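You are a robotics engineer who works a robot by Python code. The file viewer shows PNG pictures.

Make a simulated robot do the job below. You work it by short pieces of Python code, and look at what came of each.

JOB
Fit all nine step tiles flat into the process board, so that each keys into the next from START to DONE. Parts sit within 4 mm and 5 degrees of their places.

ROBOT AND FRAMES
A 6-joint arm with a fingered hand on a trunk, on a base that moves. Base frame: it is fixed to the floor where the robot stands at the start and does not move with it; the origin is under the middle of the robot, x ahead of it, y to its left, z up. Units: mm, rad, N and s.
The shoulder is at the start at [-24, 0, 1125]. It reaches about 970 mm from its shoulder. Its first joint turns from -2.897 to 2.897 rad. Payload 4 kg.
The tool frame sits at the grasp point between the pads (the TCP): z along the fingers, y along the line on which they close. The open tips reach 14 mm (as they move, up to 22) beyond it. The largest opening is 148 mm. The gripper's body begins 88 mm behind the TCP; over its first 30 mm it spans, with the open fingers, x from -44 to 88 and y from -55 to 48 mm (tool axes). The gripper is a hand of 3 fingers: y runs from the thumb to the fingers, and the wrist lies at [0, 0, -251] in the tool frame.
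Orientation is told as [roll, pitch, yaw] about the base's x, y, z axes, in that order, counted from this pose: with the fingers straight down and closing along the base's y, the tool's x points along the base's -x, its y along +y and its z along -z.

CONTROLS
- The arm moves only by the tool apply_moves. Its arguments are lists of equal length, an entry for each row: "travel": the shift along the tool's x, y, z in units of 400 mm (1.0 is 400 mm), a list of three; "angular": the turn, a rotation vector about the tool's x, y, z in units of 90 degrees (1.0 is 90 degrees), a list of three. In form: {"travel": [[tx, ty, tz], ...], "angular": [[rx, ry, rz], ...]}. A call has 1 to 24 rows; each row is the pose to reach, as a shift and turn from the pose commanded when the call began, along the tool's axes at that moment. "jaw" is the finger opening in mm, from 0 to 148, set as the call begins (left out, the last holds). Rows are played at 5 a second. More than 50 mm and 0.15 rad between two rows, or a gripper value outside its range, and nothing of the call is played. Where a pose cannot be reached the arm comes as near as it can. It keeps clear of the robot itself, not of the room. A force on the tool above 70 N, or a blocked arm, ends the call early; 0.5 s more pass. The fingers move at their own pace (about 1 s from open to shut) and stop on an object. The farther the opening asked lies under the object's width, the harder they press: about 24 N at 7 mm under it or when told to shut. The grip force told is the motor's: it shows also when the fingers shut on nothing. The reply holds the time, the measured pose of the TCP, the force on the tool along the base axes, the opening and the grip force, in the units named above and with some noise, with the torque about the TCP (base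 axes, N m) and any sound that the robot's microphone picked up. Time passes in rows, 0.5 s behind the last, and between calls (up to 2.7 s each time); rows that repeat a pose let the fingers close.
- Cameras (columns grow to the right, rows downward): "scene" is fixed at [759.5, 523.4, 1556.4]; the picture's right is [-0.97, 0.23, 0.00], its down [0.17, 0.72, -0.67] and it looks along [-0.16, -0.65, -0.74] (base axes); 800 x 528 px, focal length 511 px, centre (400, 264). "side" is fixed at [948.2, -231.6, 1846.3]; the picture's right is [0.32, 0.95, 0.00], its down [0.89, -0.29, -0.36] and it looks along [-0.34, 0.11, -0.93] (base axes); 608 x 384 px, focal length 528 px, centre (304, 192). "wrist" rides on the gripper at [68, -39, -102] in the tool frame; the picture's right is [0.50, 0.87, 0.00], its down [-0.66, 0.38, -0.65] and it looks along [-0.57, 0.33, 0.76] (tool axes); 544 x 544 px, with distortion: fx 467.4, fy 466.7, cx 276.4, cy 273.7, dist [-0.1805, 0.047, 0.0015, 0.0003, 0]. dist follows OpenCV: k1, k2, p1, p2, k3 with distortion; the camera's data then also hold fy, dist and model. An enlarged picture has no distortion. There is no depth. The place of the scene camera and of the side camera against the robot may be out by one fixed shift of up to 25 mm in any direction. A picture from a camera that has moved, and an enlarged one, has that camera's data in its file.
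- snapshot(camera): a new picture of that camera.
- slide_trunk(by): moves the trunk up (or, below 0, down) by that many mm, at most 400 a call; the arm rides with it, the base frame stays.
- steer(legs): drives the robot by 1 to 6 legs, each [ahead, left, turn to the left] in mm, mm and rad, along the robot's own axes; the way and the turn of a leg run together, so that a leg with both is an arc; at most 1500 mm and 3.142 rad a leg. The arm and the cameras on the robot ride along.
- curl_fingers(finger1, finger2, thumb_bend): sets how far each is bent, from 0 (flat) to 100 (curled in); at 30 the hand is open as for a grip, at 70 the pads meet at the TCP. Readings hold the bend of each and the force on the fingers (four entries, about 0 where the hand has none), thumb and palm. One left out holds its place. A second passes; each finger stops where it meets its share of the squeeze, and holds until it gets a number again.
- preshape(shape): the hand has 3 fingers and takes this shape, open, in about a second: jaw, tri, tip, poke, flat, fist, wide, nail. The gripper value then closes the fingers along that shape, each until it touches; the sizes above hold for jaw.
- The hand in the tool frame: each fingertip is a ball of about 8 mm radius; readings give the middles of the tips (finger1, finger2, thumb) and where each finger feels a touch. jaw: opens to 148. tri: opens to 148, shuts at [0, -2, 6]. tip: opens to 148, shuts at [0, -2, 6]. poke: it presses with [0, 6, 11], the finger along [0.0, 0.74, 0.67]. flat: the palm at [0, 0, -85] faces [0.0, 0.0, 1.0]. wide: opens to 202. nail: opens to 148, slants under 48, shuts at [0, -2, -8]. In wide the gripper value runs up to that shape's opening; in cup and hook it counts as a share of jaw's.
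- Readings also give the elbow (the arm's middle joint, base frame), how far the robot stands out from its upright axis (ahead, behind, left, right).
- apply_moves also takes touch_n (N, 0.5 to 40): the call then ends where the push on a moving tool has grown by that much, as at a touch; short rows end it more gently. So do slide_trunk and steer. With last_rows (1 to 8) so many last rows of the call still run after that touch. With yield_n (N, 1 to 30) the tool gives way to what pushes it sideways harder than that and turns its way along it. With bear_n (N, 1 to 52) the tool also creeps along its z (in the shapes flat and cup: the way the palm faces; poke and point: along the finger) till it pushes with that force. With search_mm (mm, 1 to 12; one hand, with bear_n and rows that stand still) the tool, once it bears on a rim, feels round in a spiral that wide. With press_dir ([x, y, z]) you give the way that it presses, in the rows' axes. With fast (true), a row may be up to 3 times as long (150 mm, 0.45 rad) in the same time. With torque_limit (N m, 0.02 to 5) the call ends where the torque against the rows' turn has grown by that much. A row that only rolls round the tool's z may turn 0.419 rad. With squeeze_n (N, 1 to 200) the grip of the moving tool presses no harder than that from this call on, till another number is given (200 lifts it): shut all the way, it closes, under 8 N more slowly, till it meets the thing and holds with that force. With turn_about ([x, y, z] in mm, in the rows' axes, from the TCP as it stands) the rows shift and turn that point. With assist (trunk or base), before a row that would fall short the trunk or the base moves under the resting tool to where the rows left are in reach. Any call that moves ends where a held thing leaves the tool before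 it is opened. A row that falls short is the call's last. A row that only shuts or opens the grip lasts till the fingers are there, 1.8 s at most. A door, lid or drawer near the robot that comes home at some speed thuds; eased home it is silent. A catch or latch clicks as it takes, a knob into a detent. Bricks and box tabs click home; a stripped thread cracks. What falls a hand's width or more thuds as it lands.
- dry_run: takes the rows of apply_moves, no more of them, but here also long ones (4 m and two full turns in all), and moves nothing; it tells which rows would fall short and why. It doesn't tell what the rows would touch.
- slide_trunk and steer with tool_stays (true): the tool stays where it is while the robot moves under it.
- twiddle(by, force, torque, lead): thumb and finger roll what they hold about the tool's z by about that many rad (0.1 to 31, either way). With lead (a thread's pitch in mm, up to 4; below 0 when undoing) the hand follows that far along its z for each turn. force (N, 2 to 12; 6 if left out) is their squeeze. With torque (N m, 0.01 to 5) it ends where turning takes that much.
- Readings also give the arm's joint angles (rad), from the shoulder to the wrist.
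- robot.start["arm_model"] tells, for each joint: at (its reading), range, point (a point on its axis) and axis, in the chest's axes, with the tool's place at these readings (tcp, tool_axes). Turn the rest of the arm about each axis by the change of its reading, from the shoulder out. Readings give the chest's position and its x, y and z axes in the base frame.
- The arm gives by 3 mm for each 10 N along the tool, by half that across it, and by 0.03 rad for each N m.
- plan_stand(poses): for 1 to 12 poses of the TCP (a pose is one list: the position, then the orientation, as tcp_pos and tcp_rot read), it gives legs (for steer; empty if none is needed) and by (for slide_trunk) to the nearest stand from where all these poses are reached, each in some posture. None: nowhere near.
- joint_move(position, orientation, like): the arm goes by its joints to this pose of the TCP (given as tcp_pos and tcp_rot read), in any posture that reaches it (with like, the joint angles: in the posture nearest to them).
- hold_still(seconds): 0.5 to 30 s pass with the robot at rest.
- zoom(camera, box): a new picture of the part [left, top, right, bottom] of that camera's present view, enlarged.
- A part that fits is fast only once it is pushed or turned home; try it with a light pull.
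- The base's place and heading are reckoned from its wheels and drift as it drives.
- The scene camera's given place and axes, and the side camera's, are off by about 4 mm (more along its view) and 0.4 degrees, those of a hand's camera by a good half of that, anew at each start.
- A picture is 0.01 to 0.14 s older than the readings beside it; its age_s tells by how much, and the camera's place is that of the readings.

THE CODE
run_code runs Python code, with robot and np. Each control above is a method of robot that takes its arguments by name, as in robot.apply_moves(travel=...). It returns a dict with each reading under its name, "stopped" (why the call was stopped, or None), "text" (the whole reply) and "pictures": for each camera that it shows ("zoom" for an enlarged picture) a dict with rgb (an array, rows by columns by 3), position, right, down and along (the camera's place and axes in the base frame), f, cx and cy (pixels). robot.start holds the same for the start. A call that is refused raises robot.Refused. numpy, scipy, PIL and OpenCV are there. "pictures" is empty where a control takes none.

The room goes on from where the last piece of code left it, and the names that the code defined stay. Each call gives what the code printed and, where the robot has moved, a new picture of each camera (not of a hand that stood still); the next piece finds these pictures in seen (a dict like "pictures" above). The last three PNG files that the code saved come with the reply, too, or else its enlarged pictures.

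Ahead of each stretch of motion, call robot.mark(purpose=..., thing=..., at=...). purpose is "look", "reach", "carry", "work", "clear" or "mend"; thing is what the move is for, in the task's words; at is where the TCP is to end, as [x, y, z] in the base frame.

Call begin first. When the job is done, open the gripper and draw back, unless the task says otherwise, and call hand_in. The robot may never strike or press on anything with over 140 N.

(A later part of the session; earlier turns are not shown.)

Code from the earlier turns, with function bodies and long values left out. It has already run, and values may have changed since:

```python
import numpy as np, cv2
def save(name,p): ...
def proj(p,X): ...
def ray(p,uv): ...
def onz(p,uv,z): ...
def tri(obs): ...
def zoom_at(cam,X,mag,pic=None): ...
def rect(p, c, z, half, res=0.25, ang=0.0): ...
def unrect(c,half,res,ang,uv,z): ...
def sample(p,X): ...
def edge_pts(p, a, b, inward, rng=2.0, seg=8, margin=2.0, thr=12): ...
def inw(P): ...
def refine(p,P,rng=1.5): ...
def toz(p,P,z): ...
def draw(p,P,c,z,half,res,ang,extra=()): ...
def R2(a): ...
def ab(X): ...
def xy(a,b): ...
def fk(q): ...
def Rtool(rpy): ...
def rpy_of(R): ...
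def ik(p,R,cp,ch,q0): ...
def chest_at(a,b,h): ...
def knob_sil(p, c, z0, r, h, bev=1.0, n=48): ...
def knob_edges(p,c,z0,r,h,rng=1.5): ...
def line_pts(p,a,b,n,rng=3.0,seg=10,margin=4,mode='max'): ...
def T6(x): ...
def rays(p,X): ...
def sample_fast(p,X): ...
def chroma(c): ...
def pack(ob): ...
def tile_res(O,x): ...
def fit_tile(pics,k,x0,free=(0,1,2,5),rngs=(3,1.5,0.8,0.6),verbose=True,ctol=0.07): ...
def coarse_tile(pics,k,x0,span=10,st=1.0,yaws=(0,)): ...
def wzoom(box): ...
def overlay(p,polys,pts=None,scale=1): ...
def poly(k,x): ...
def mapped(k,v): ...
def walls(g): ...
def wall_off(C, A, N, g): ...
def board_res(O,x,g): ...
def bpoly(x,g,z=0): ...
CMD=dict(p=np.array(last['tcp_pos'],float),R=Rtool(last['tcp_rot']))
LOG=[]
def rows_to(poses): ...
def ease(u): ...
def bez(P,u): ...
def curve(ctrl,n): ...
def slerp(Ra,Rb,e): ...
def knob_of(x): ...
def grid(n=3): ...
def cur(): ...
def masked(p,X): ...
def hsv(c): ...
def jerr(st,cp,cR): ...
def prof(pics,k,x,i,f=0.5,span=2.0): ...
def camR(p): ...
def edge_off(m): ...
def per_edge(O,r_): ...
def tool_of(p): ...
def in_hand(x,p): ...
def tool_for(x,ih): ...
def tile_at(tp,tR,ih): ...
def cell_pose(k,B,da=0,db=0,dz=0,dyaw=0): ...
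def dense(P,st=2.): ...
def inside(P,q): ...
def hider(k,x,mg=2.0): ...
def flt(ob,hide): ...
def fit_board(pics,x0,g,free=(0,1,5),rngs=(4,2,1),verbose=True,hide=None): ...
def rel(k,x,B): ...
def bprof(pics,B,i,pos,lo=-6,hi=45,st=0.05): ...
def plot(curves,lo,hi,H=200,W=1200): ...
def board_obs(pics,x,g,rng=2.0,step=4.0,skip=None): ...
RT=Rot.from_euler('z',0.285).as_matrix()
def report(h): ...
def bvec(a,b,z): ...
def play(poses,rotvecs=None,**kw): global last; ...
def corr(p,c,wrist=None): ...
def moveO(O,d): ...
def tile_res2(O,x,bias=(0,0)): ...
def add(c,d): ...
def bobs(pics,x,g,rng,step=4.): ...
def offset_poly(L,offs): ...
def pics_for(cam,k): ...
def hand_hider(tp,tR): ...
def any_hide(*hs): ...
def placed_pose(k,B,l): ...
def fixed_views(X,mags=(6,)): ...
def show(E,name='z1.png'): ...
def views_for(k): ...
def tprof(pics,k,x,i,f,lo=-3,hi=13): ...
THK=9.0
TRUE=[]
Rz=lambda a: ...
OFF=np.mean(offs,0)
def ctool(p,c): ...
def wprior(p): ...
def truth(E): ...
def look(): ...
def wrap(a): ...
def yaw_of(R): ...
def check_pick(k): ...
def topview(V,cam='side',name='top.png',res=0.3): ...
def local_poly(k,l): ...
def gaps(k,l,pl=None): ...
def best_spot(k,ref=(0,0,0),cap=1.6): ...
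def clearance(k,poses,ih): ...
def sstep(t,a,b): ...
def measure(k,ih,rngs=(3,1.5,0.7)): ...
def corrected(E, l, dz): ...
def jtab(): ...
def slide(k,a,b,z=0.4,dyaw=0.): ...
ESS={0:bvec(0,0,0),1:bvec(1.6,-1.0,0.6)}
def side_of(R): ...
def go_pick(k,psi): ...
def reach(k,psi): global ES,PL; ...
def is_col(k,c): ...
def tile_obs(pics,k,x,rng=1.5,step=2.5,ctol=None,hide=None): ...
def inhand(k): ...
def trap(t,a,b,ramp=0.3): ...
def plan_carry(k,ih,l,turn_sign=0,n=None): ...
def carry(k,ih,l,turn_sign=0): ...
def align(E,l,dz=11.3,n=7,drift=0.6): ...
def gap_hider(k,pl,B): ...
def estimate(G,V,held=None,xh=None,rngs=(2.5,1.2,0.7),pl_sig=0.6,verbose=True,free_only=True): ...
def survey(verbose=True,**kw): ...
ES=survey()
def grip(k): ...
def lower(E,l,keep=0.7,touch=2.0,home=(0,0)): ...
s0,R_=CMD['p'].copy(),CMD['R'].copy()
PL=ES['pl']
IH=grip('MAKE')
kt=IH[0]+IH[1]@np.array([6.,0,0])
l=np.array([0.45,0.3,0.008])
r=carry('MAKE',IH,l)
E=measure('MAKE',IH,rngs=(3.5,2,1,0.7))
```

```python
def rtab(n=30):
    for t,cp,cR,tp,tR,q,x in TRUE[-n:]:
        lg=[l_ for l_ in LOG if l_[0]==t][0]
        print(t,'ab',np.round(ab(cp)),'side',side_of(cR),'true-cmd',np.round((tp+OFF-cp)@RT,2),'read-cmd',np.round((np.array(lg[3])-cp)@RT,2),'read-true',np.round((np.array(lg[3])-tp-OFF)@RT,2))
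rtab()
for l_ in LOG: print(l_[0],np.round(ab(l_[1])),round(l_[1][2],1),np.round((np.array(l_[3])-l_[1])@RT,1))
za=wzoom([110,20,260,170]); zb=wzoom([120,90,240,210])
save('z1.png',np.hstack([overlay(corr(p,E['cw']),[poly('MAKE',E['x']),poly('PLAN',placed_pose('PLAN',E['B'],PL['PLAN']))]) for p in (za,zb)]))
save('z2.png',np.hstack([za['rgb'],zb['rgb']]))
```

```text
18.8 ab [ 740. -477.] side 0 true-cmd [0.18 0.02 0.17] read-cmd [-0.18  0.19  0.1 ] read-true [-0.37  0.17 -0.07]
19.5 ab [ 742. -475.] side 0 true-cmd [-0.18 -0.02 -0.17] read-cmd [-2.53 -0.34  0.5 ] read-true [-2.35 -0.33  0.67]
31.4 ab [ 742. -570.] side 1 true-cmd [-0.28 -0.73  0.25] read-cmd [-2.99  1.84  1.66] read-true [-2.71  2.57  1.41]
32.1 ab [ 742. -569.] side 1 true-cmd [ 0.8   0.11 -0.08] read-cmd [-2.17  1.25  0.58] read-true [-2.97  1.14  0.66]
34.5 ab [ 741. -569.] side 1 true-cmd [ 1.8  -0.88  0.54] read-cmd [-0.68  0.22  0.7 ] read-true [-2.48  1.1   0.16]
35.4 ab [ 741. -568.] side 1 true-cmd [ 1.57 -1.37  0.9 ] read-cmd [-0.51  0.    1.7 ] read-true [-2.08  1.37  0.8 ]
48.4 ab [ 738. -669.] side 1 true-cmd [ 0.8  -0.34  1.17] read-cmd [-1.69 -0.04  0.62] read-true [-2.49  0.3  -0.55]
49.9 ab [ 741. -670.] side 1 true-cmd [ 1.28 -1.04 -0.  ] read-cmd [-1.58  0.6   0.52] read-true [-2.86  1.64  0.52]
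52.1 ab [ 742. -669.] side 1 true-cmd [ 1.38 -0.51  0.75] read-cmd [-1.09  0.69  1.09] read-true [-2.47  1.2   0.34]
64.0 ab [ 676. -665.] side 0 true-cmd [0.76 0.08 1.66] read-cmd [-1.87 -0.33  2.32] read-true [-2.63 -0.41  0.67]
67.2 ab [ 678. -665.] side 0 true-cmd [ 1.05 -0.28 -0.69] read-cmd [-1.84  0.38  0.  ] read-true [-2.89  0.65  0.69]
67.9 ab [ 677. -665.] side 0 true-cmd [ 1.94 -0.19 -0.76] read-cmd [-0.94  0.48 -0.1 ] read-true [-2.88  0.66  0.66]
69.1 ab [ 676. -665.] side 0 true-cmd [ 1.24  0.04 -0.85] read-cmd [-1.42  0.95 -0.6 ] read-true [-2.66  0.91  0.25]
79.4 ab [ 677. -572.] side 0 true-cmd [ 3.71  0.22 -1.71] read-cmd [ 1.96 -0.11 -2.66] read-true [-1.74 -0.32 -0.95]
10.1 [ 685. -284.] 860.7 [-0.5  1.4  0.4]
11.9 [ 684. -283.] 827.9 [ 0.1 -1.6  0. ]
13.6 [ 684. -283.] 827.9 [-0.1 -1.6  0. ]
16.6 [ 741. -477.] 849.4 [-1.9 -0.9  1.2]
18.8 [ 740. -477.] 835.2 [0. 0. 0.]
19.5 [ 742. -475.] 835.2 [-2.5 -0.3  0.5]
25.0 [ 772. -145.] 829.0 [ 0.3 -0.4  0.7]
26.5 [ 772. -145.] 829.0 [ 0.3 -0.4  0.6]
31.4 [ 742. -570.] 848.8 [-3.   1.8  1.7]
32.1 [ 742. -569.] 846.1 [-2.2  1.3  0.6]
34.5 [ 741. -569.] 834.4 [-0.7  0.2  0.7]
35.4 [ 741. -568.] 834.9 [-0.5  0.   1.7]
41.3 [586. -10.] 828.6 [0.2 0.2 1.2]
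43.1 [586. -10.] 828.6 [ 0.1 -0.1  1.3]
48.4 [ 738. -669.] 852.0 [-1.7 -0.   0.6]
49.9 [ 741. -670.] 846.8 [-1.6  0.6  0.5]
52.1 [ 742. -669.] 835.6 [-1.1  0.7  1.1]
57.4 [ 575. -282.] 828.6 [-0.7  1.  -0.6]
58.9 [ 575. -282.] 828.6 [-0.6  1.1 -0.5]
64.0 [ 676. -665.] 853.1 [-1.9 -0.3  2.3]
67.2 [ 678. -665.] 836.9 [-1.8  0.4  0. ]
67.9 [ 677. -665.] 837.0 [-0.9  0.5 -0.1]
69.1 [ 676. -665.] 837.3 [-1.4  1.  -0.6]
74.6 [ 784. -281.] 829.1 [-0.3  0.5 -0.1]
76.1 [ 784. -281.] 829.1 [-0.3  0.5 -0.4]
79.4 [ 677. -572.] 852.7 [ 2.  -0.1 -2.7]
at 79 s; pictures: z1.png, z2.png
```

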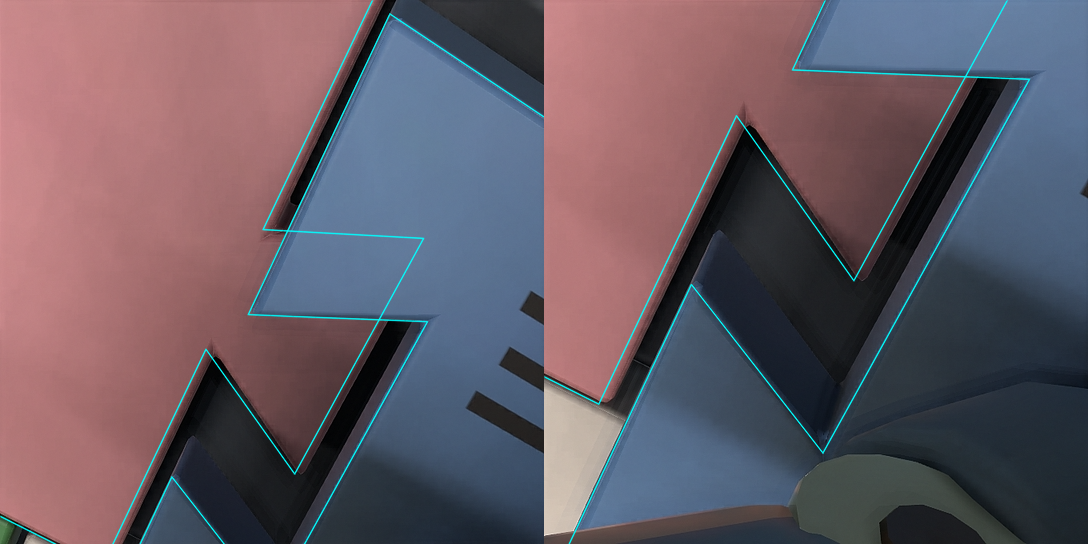

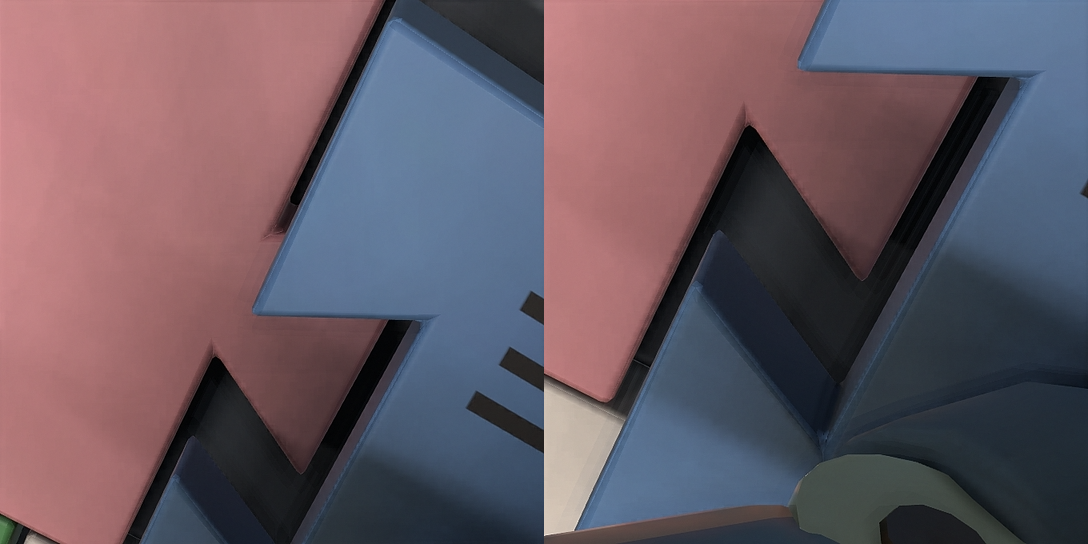

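```python
ESS[0]=bvec(1.2,-0.1,-0.4)
PL=E['pl']; l=best_spot('MAKE',(0,0.6,0))
r=align(E,l,dz=11.5,n=8,drift=0.8)
E=measure('MAKE',E['ih'],rngs=(2,1,0.7)); rtab(1)
```

```text
best [0.547 1.01  0.008] {'QUOTE': 0.48, 'PLAN': 0.47}
step [-0.56  0.45 -5.8 ] 0.0015
t 81.3 tcp [808.4, -360.9, 846.3] [-0.001, -0.002, 0.321] F [0.4, 0.1, 0.0]  M [0.01, 0.01, -0.06] open 10.4 grip 22.3 | stopped: None
 obs scene:H:113:0.08 scene:CALL:48:0.01 scene:QUOTE:35:0.01 scene:PLAN:20:0.02 scene:B:218:0.01 side:CALL:8:0.30 side:QUOTE:5:0.04 w:H:45:0.01 w:CALL:15:0.01
 cam dev [ 0.85  0.18 -0.84] [-0.7  0.1  0.5] board moved [0.08 0.06] 0.0001
  MAKE rel [-0.42   0.399 10.703 -0.009  0.007  0.007] sd [0.063 0.197 0.153 0.002 0.003 0.002]
  placed {'CALL': [-0.42, -0.266, 0.006], 'QUOTE': [0.053, 0.381, 0.005], 'ORDER': [0.4, 0.4, 0.002], 'PLAN': [0.64, 0.697, -0.007]}
 true-cmd [ 0.65 -0.66 -1.22 -2.65 -4.4   0.41]
 knob in tool [ 1.1   0.26 14.48] tile axis in tool [-0.012   0.0063 -0.9999]
 gaps {'QUOTE': 1.39, 'PLAN': -0.01}
81.3 ab [ 677. -571.] side 0 true-cmd [ 0.65 -0.66 -1.22] read-cmd [-0.84 -0.3  -0.56] read-true [-1.49  0.36  0.66]
at 81 s; pictures: scene, wrist, side, z1.png
```

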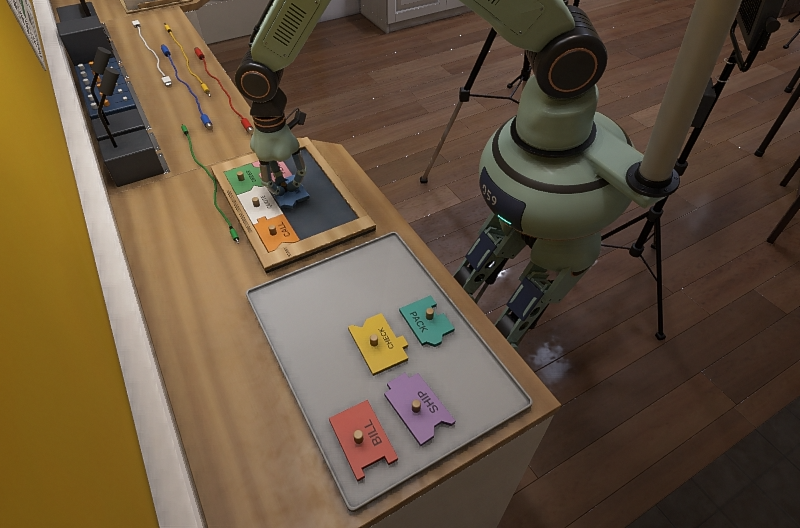

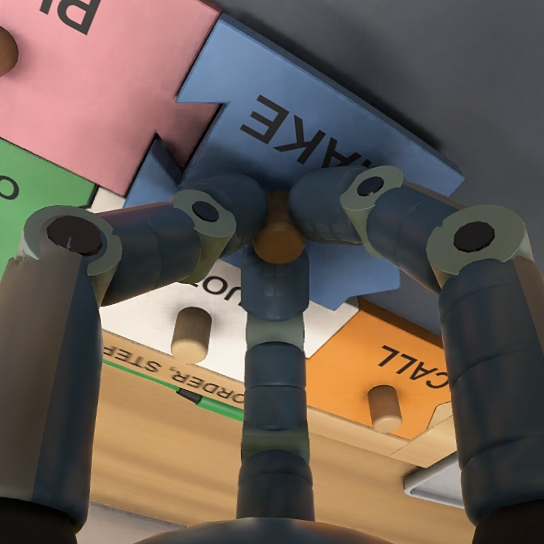

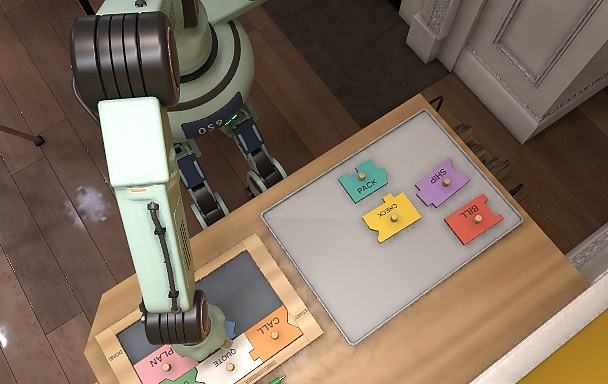

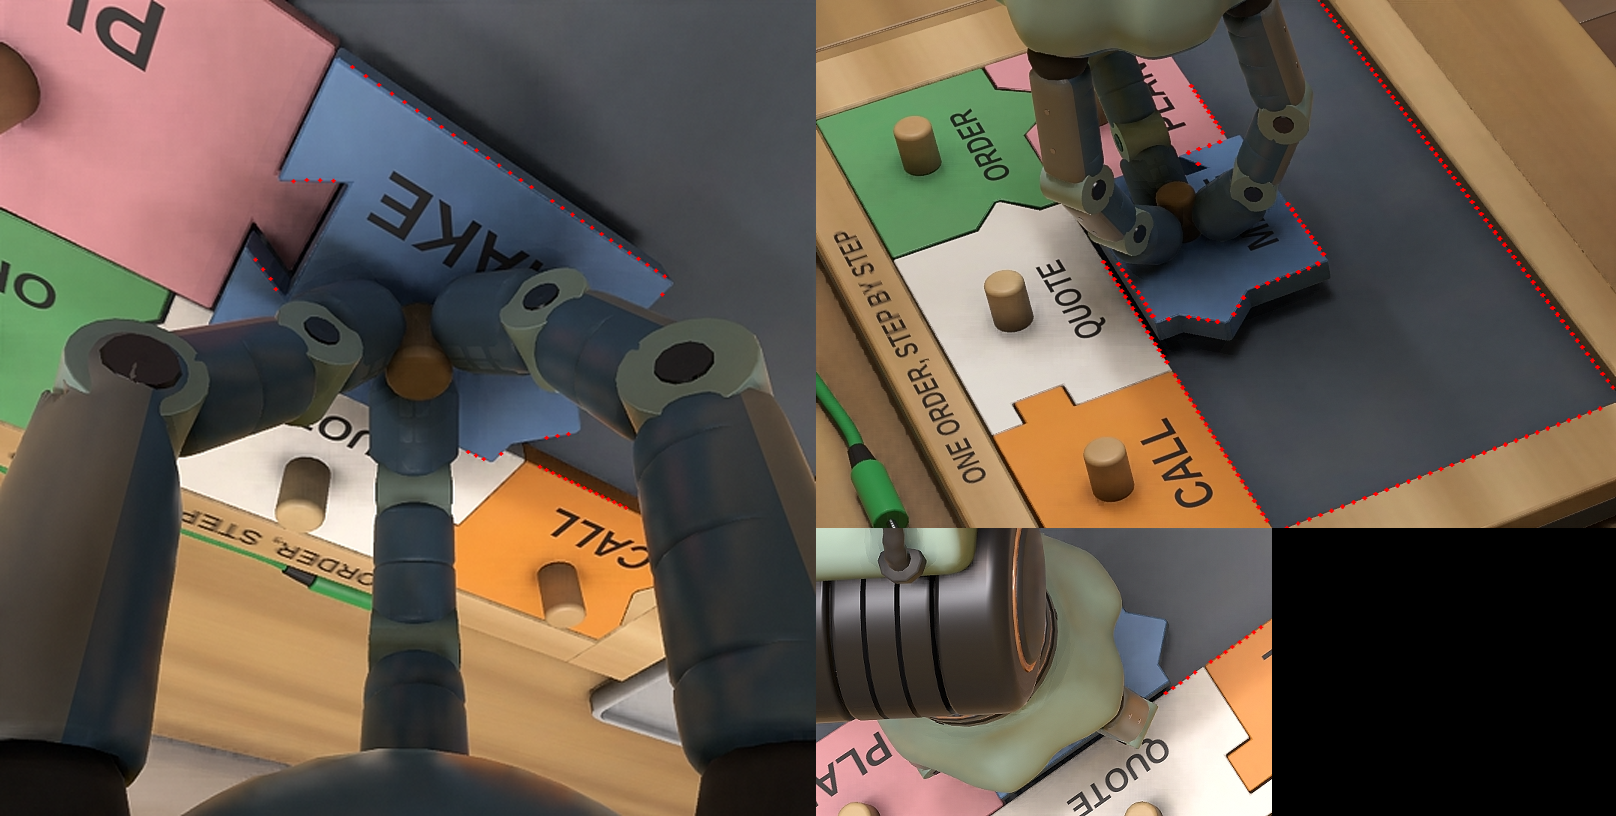

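```python
za=wzoom([150,5,260,115]); zb=wzoom([115,105,215,205])
save('z1.png',np.vstack([np.hstack([overlay(corr(p,E['cw']),[poly('MAKE',E['x']),poly('MAKE',E['x']-[0,0,THK,0,0,0]),poly('PLAN',placed_pose('PLAN',E['B'],E['pl']['PLAN']))]) for p in (za,zb)]),np.hstack([za['rgb'],zb['rgb']])]))
```

```text
at 81 s; pictures: z1.png
```

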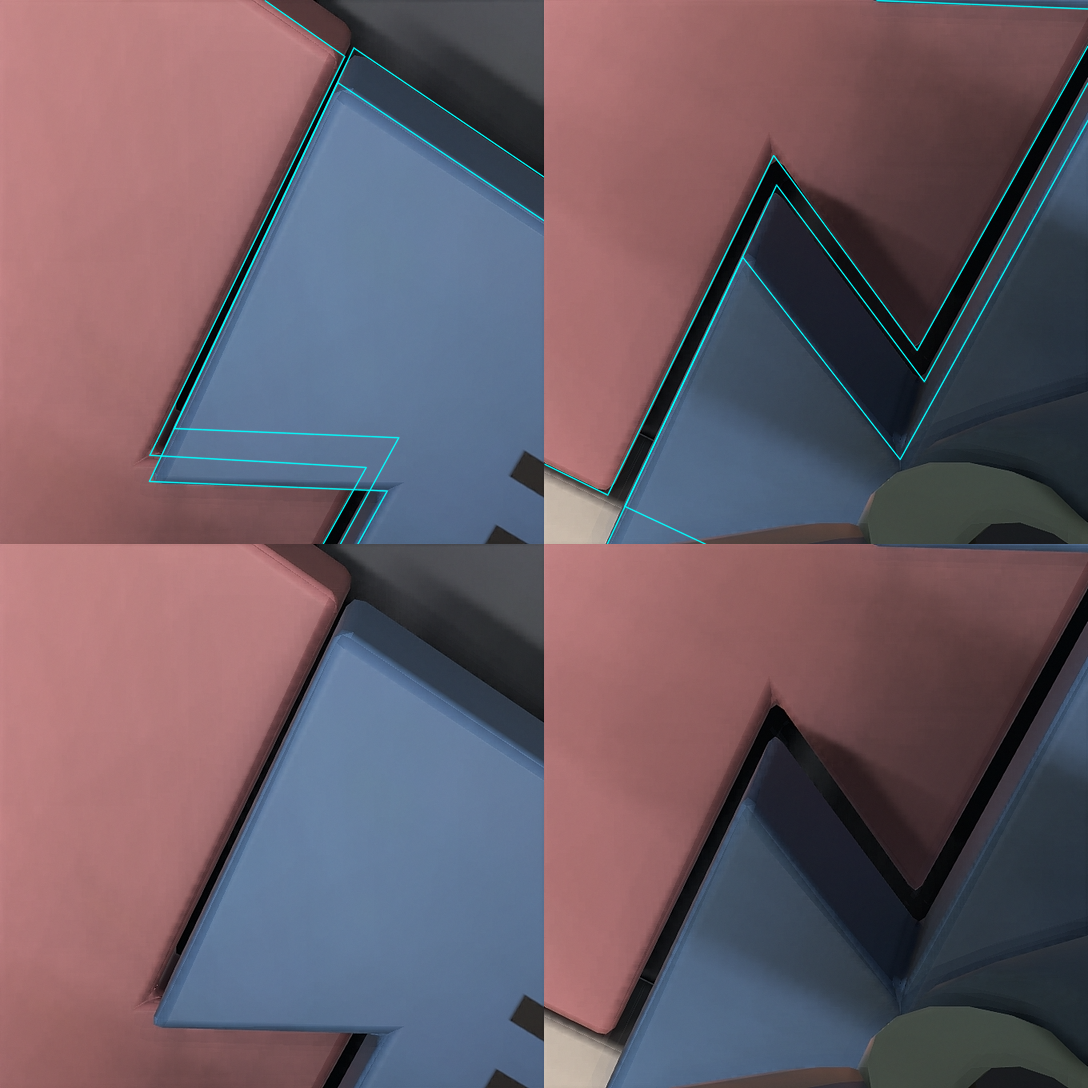

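```python
PL=E['pl']
r=lower(E,np.array([0.45,0.8,0.005]),keep=0.65,touch=2.0)
E=measure('MAKE',E['ih'],rngs=(2.5,1.2,0.7)); rtab(1)
```

```text
step [  0.68   0.19 -10.99] -0.0024
t 83.9 tcp [808.8, -359.2, 834.6] [-0.001, -0.004, 0.321] F [0.7, 0.7, 0.3]  M [0.03, -0.01, -0.01] open 10.3 grip 22.0 | stopped: stopped in row 10: the force on the tool changed by as much as was asked; the commanded pose now lies on the row's line, as far along as the tool got
went down 12.3 of 11.0
 obs scene:H:101:0.05 scene:CALL:48:0.02 scene:PLAN:24:0.01 scene:B:218:0.01 side:H:6:0.12 side:CALL:8:0.28 w:H:44:0.03 w:CALL:15:0.01 w:QUOTE:3:0.02 w:PLAN:6:0.03
 cam dev [ 1.37 -0.55 -1.08] [-1.1 -0.1 -0.4] board moved [0.08 0.06] 0.0001
  MAKE rel [ 0.05   2.514  0.2   -0.002 -0.001  0.013] sd [0.062 0.151 0.129 0.002 0.003 0.002]
  placed {'CALL': [-0.42, -0.266, 0.006], 'QUOTE': [0.101, 0.381, 0.005], 'ORDER': [0.4, 0.4, 0.002], 'PLAN': [0.511, 0.998, 0.001]}
 true-cmd [ 0.41  0.9   0.74 -2.87 -3.58  2.79]
 knob in tool [ 1.04  0.66 14.63] tile axis in tool [-0.0025 -0.0012 -1.    ]
 gaps {'QUOTE': 0.71, 'PLAN': 0.26}
83.9 ab [ 678. -571.] side 0 true-cmd [0.41 0.9  0.74] read-cmd [-0.66  1.03  0.  ] read-true [-1.07  0.13 -0.74]
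at 84 s; pictures: scene, wrist, side, z1.png
```

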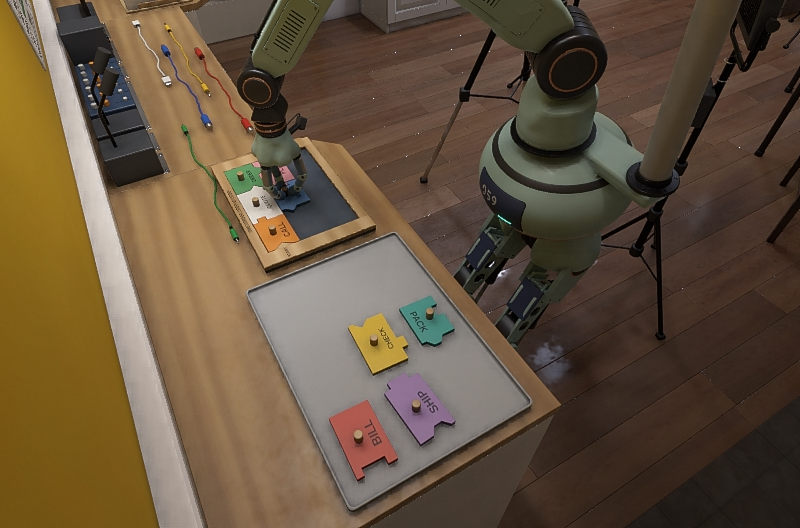

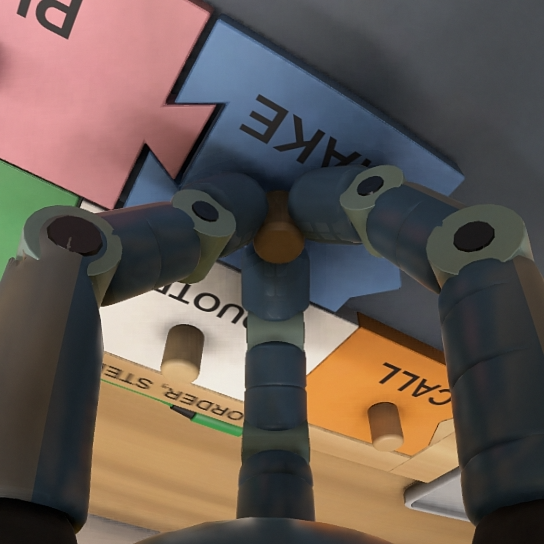

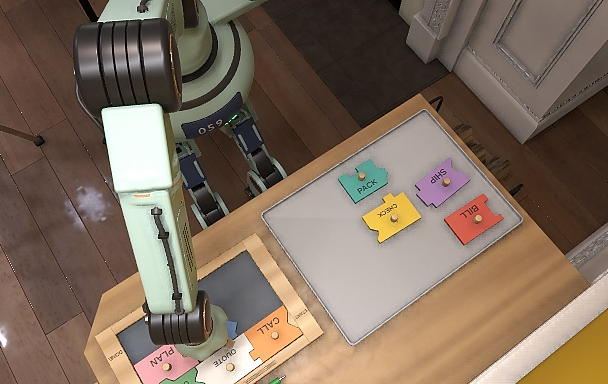

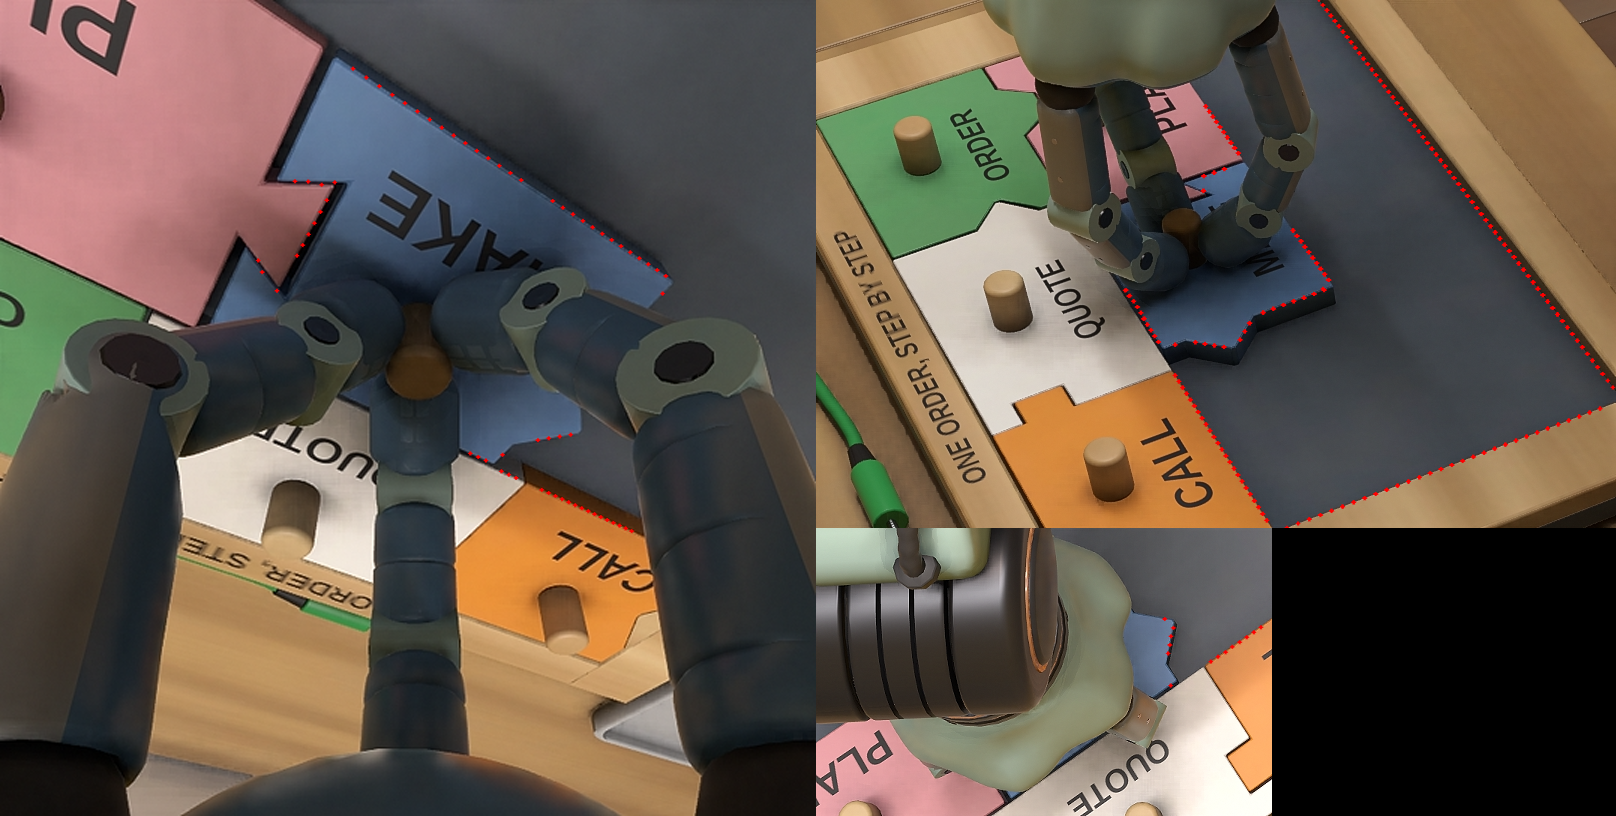

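```python
PL=E['pl']
def slide(k,a,b,z=0.4,dyaw=0.,touch=4.):
    s0,R_=CMD['p'].copy(),CMD['R'].copy(); robot.mark(purpose='work',thing='step tile '+k,at=(s0+bvec(a,b,z)).tolist())
    return play([(s0+bvec(a*u,b*u,z*min(1,2*u)),Rz(dyaw*u)@R_) for u in (0.25,0.55,0.82,1)],touch_n=touch)
r=slide('MAKE',0.0,-2.8,0.4,-0.012)
E=measure('MAKE',E['ih'],rngs=(2.5,1.2,0.7)); rtab(1)
```

```text
t 85.0 tcp [809.9, -361.8, 836.0] [-0.002, -0.003, 0.314] F [-0.5, 1.8, -1.3]  M [-0.01, -0.01, -0.04] open 10.3 grip 21.4 | stopped: None
 obs scene:H:102:0.03 scene:CALL:48:0.01 scene:PLAN:20:0.01 scene:B:218:0.01 side:CALL:8:0.31 side:QUOTE:3:0.06 w:H:59:0.03 w:CALL:14:0.02 w:QUOTE:3:0.03
 cam dev [ 2.34  0.62 -0.35] [ 0.2 -1.4 -0.7] board moved [0.07 0.06] 0.0001
  MAKE rel [ 1.237 -1.078  1.162  0.003  0.011  0.005] sd [0.065 0.19  0.146 0.002 0.003 0.002]
  placed {'CALL': [-0.42, -0.266, 0.006], 'QUOTE': [0.244, 0.381, 0.003], 'ORDER': [0.4, 0.4, 0.002], 'PLAN': [0.627, 0.999, 0.004]}
 true-cmd [ 1.79  0.74  0.79 -1.75 -4.79  5.21]
 knob in tool [ 1.28 -0.04 14.19] tile axis in tool [-0.0157 -0.0054 -0.9999]
 gaps {'QUOTE': -0.04, 'PLAN': -1.08}
85.0 ab [ 678. -574.] side 0 true-cmd [1.79 0.74 0.79] read-cmd [-0.33  1.03  1.  ] read-true [-2.12  0.29  0.21]
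at 85 s; pictures: scene, wrist, side, z1.png
```

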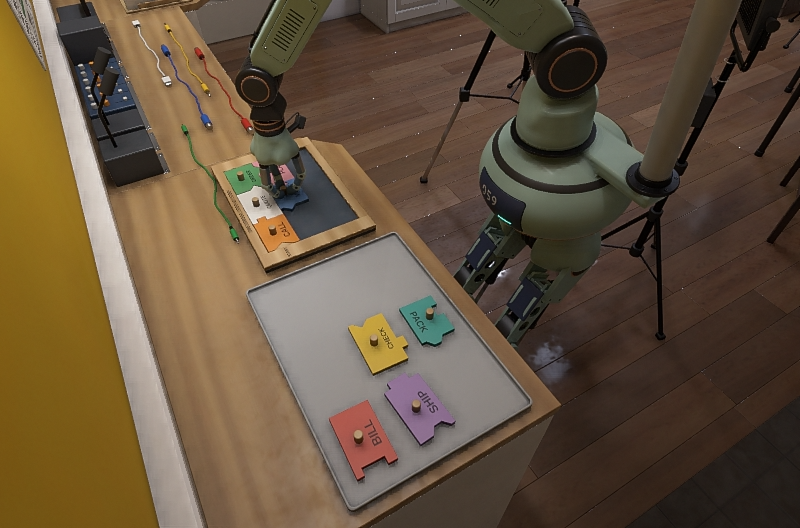

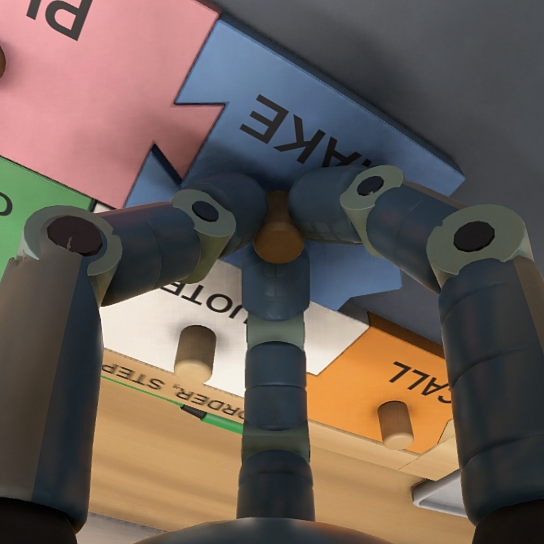

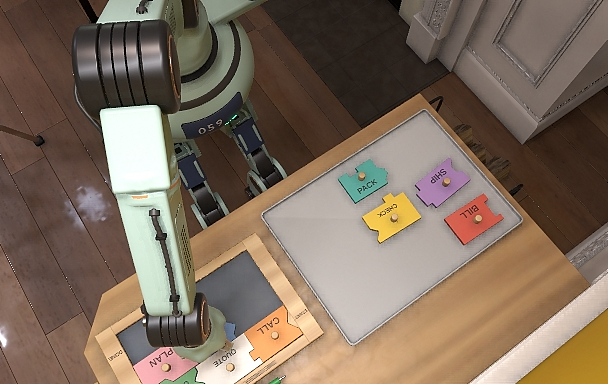

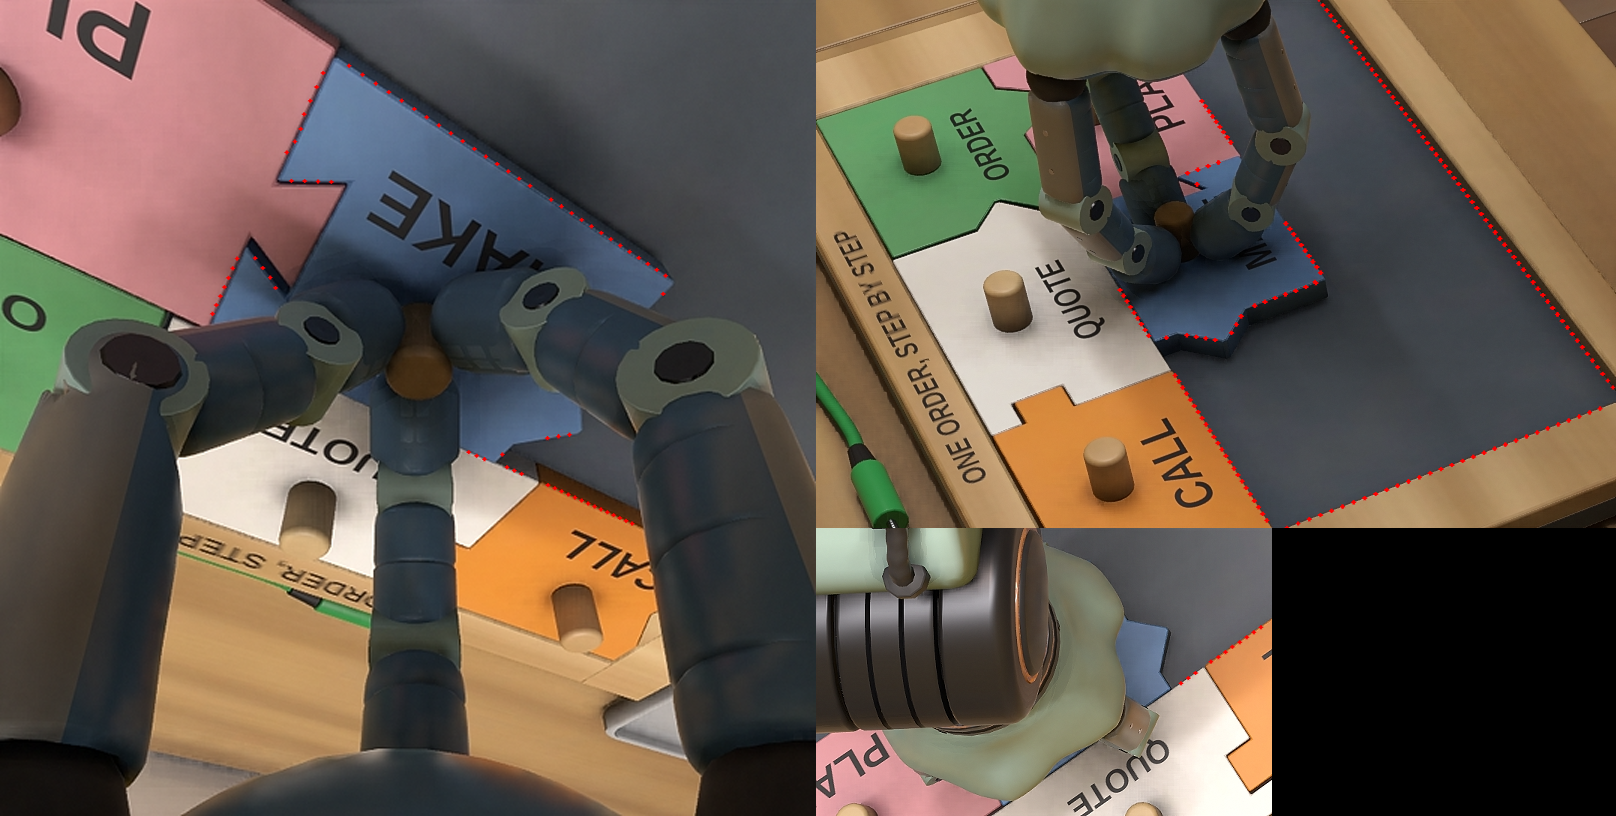

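```python
PL=E['pl']; PL['MAKE']=np.array([1.1,-0.8,0.004]); PL['PLAN'][1]=-0.1
reach('CHECK',0.)
PL=ES['pl']; l=best_spot('CHECK',(0,0,0))
```

```text
rows 22 least finger-knob gap 8.2 max step 38.0
every row is in reach
t 90.6 tcp [697.8, 50.9, 829.8] [-0.001, 0.002, 0.235] F [0.3, -0.7, -0.3]  M [0.06, 0.02, 0.0] open 37.9 grip 0.1 | stopped: None
[-0.356, 0.702, 0.0, 1.745, -0.086, 0.574, -1.1] [0.0, 0.0, 0.1, 0.1, 0.0, 0.0]
CHECK [692.27  45.7  813.62] [0.     0.     0.2415] n 73 edges 7 med 0.18 p80 0.579
 knob in tool (wrist cam) [ 1.1  -0.19 15.99] tile diff [-0.328  0.095  0.007] cam-cmd [ 1.59  0.32 -0.76]
 obs side:CALL:64:0.07 side:QUOTE:3:0.01 side:PLAN:76:0.03 side:MAKE:123:0.06 side:B:150:0.07 scene:CALL:78:0.05 scene:QUOTE:12:0.01 scene:PLAN:83:0.02 scene:MAKE:144:0.06 scene:B:207:0.05
 cam dev [0. 0. 0.] [0. 0. 0.] board moved [0.02 0.02] 0.0002
  placed {'CALL': [-0.299, -0.265, 0.006], 'QUOTE': [0.293, 0.382, 0.002], 'ORDER': [0.4, 0.4, 0.002], 'PLAN': [0.673, -0.1, 0.002], 'MAKE': [1.21, -1.34, 0.004]}
best [-0.747 -0.329  0.012] {'left': 0.95, 'CALL': 1.28, 'QUOTE': 1.36, 'MAKE': 1.04}
at 91 s; pictures: scene, wrist, side, top.png
```

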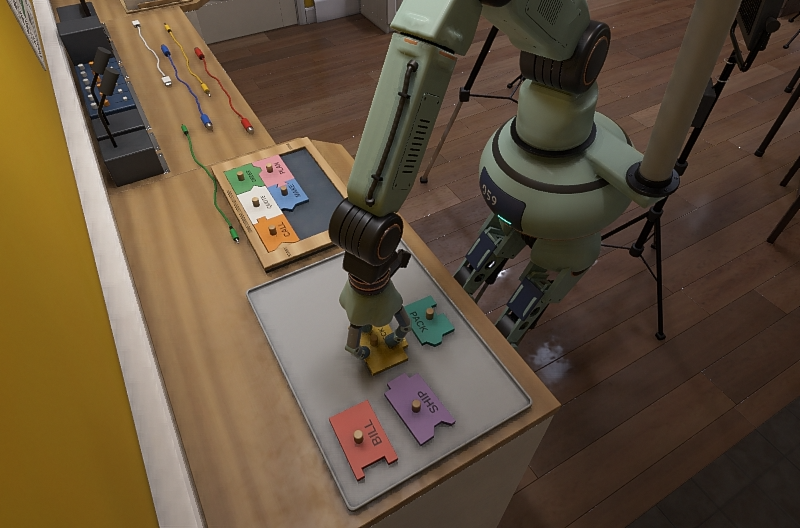

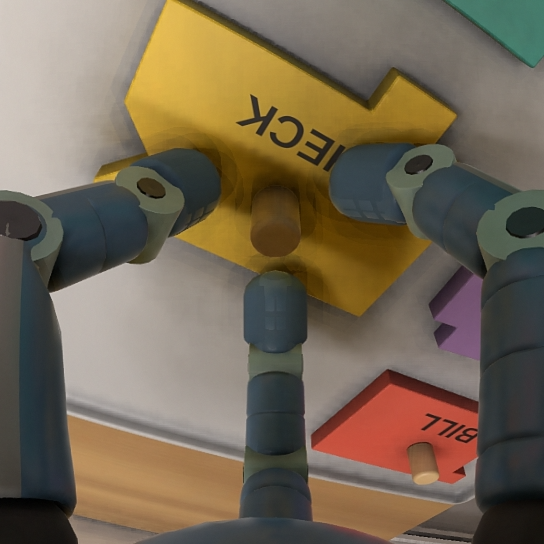

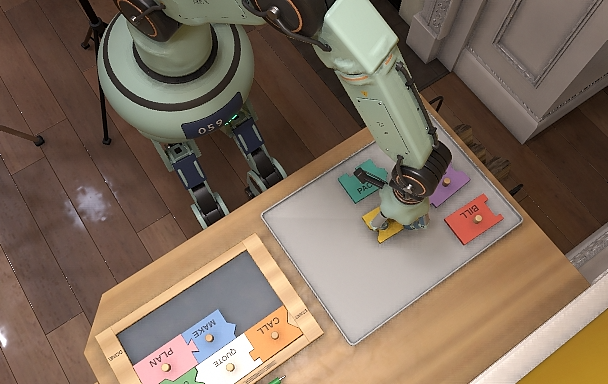

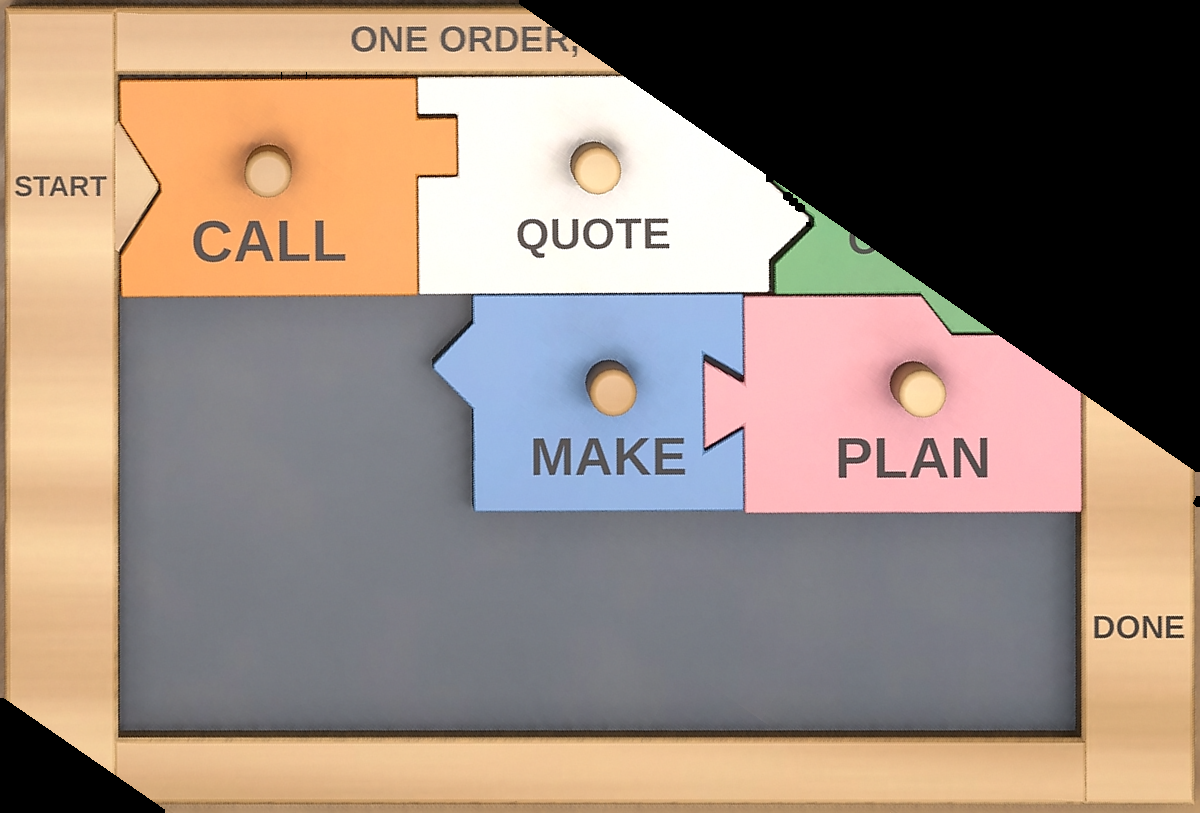

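```python
PL['PLAN'][1]=-0.6
IH=grip('CHECK')
kt=IH[0]+IH[1]@np.array([6.,0,0]); assert np.linalg.norm(kt[:2])<3.5 and 13<kt[2]<18
ESS[0]=bvec(0.8,0.1,0.0)
l=np.array([-0.7,-0.45,0.005]); r=carry('CHECK',IH,l); print(r['joint angles'])
E=measure('CHECK',IH,rngs=(3.5,2,1,0.7)); rtab(1)
```

```text
t 92.5 tcp [697.7, 50.9, 829.7] [-0.001, 0.002, 0.235] F [0.1, 0.0, 0.2] [0.14, -0.17, 0.32] M [0.02, 0.0, 0.04] open 12.2 grip 23.7 | stopped: None
[[11.5, 6.7, 5.2], [-9.0, 5.2, 4.7], [0.2, -11.3, 3.9]] [19.9, 19.6, 0.0, 0.0, 19.6, 0.0]
59 [(0, 10, -0.04), (1, 1, 0.21), (2, 5, -0.1), (3, 5, 0.13), (4, 10, -0.02), (5, 19, 0.05), (6, 3, 0.05), (8, 3, 0.09), (9, 6, -0.07), (10, 6, -0.4)]
 knob in tool [ 1.01 -0.22 15.96] tile diff [-0.355  0.24  -0.045 -0.031]
rows 16 turn 0.087 max step 36.1 max turn 0.01 clear [99, 99, 99, 99, 99, 99, 99, 99, 36, 36, 36, 33, 26, 18, 11, 8]
every row is in reach
t 96.0 tcp [783.0, -270.6, 854.4] [0.004, 0.001, 0.317] F [0.5, -0.4, -0.8]  M [-0.01, 0.0, 0.01] open 12.2 grip 24.1 | stopped: None
[0.309, 0.62, 0.0, 1.826, 0.082, 0.572, -1.983]
 obs scene:H:106:0.06 scene:CALL:38:0.01 scene:MAKE:15:0.02 scene:B:143:0.01 side:H:8:0.22 side:CALL:3:0.01 side:MAKE:7:0.04 w:H:67:0.04 w:MAKE:4:0.03 w:B:9:0.03
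 cam dev [0.47 0.17 0.19] [ 0.8  0.3 -0.2] board moved [0.07 0.06] 0.0002
  CHECK rel [-0.435  0.747 17.132 -0.008 -0.003  0.013] sd [0.053 0.094 0.099 0.001 0.002 0.001]
  placed {'CALL': [-0.513, -0.266, 0.005], 'QUOTE': [0.293, 0.382, 0.002], 'ORDER': [0.4, 0.4, 0.002], 'PLAN': [0.673, -0.6, 0.002], 'MAKE': [1.14, -1.249, 0.006]}
 true-cmd [ 1.37  1.48  0.01  4.89  0.44 -3.38]
 knob in tool [ 1.3  -0.37 15.82] tile axis in tool [ 0.0035  0.0127 -0.9999]
 gaps {'left': -0.18, 'CALL': 0.63, 'QUOTE': 0.96, 'MAKE': 2.12}
96.0 ab [ 676. -480.] side 0 true-cmd [1.37 1.48 0.01] read-cmd [0.68 1.73 0.95] read-true [-0.69  0.25  0.93]
at 96 s; pictures: scene, wrist, side, z1.png
```

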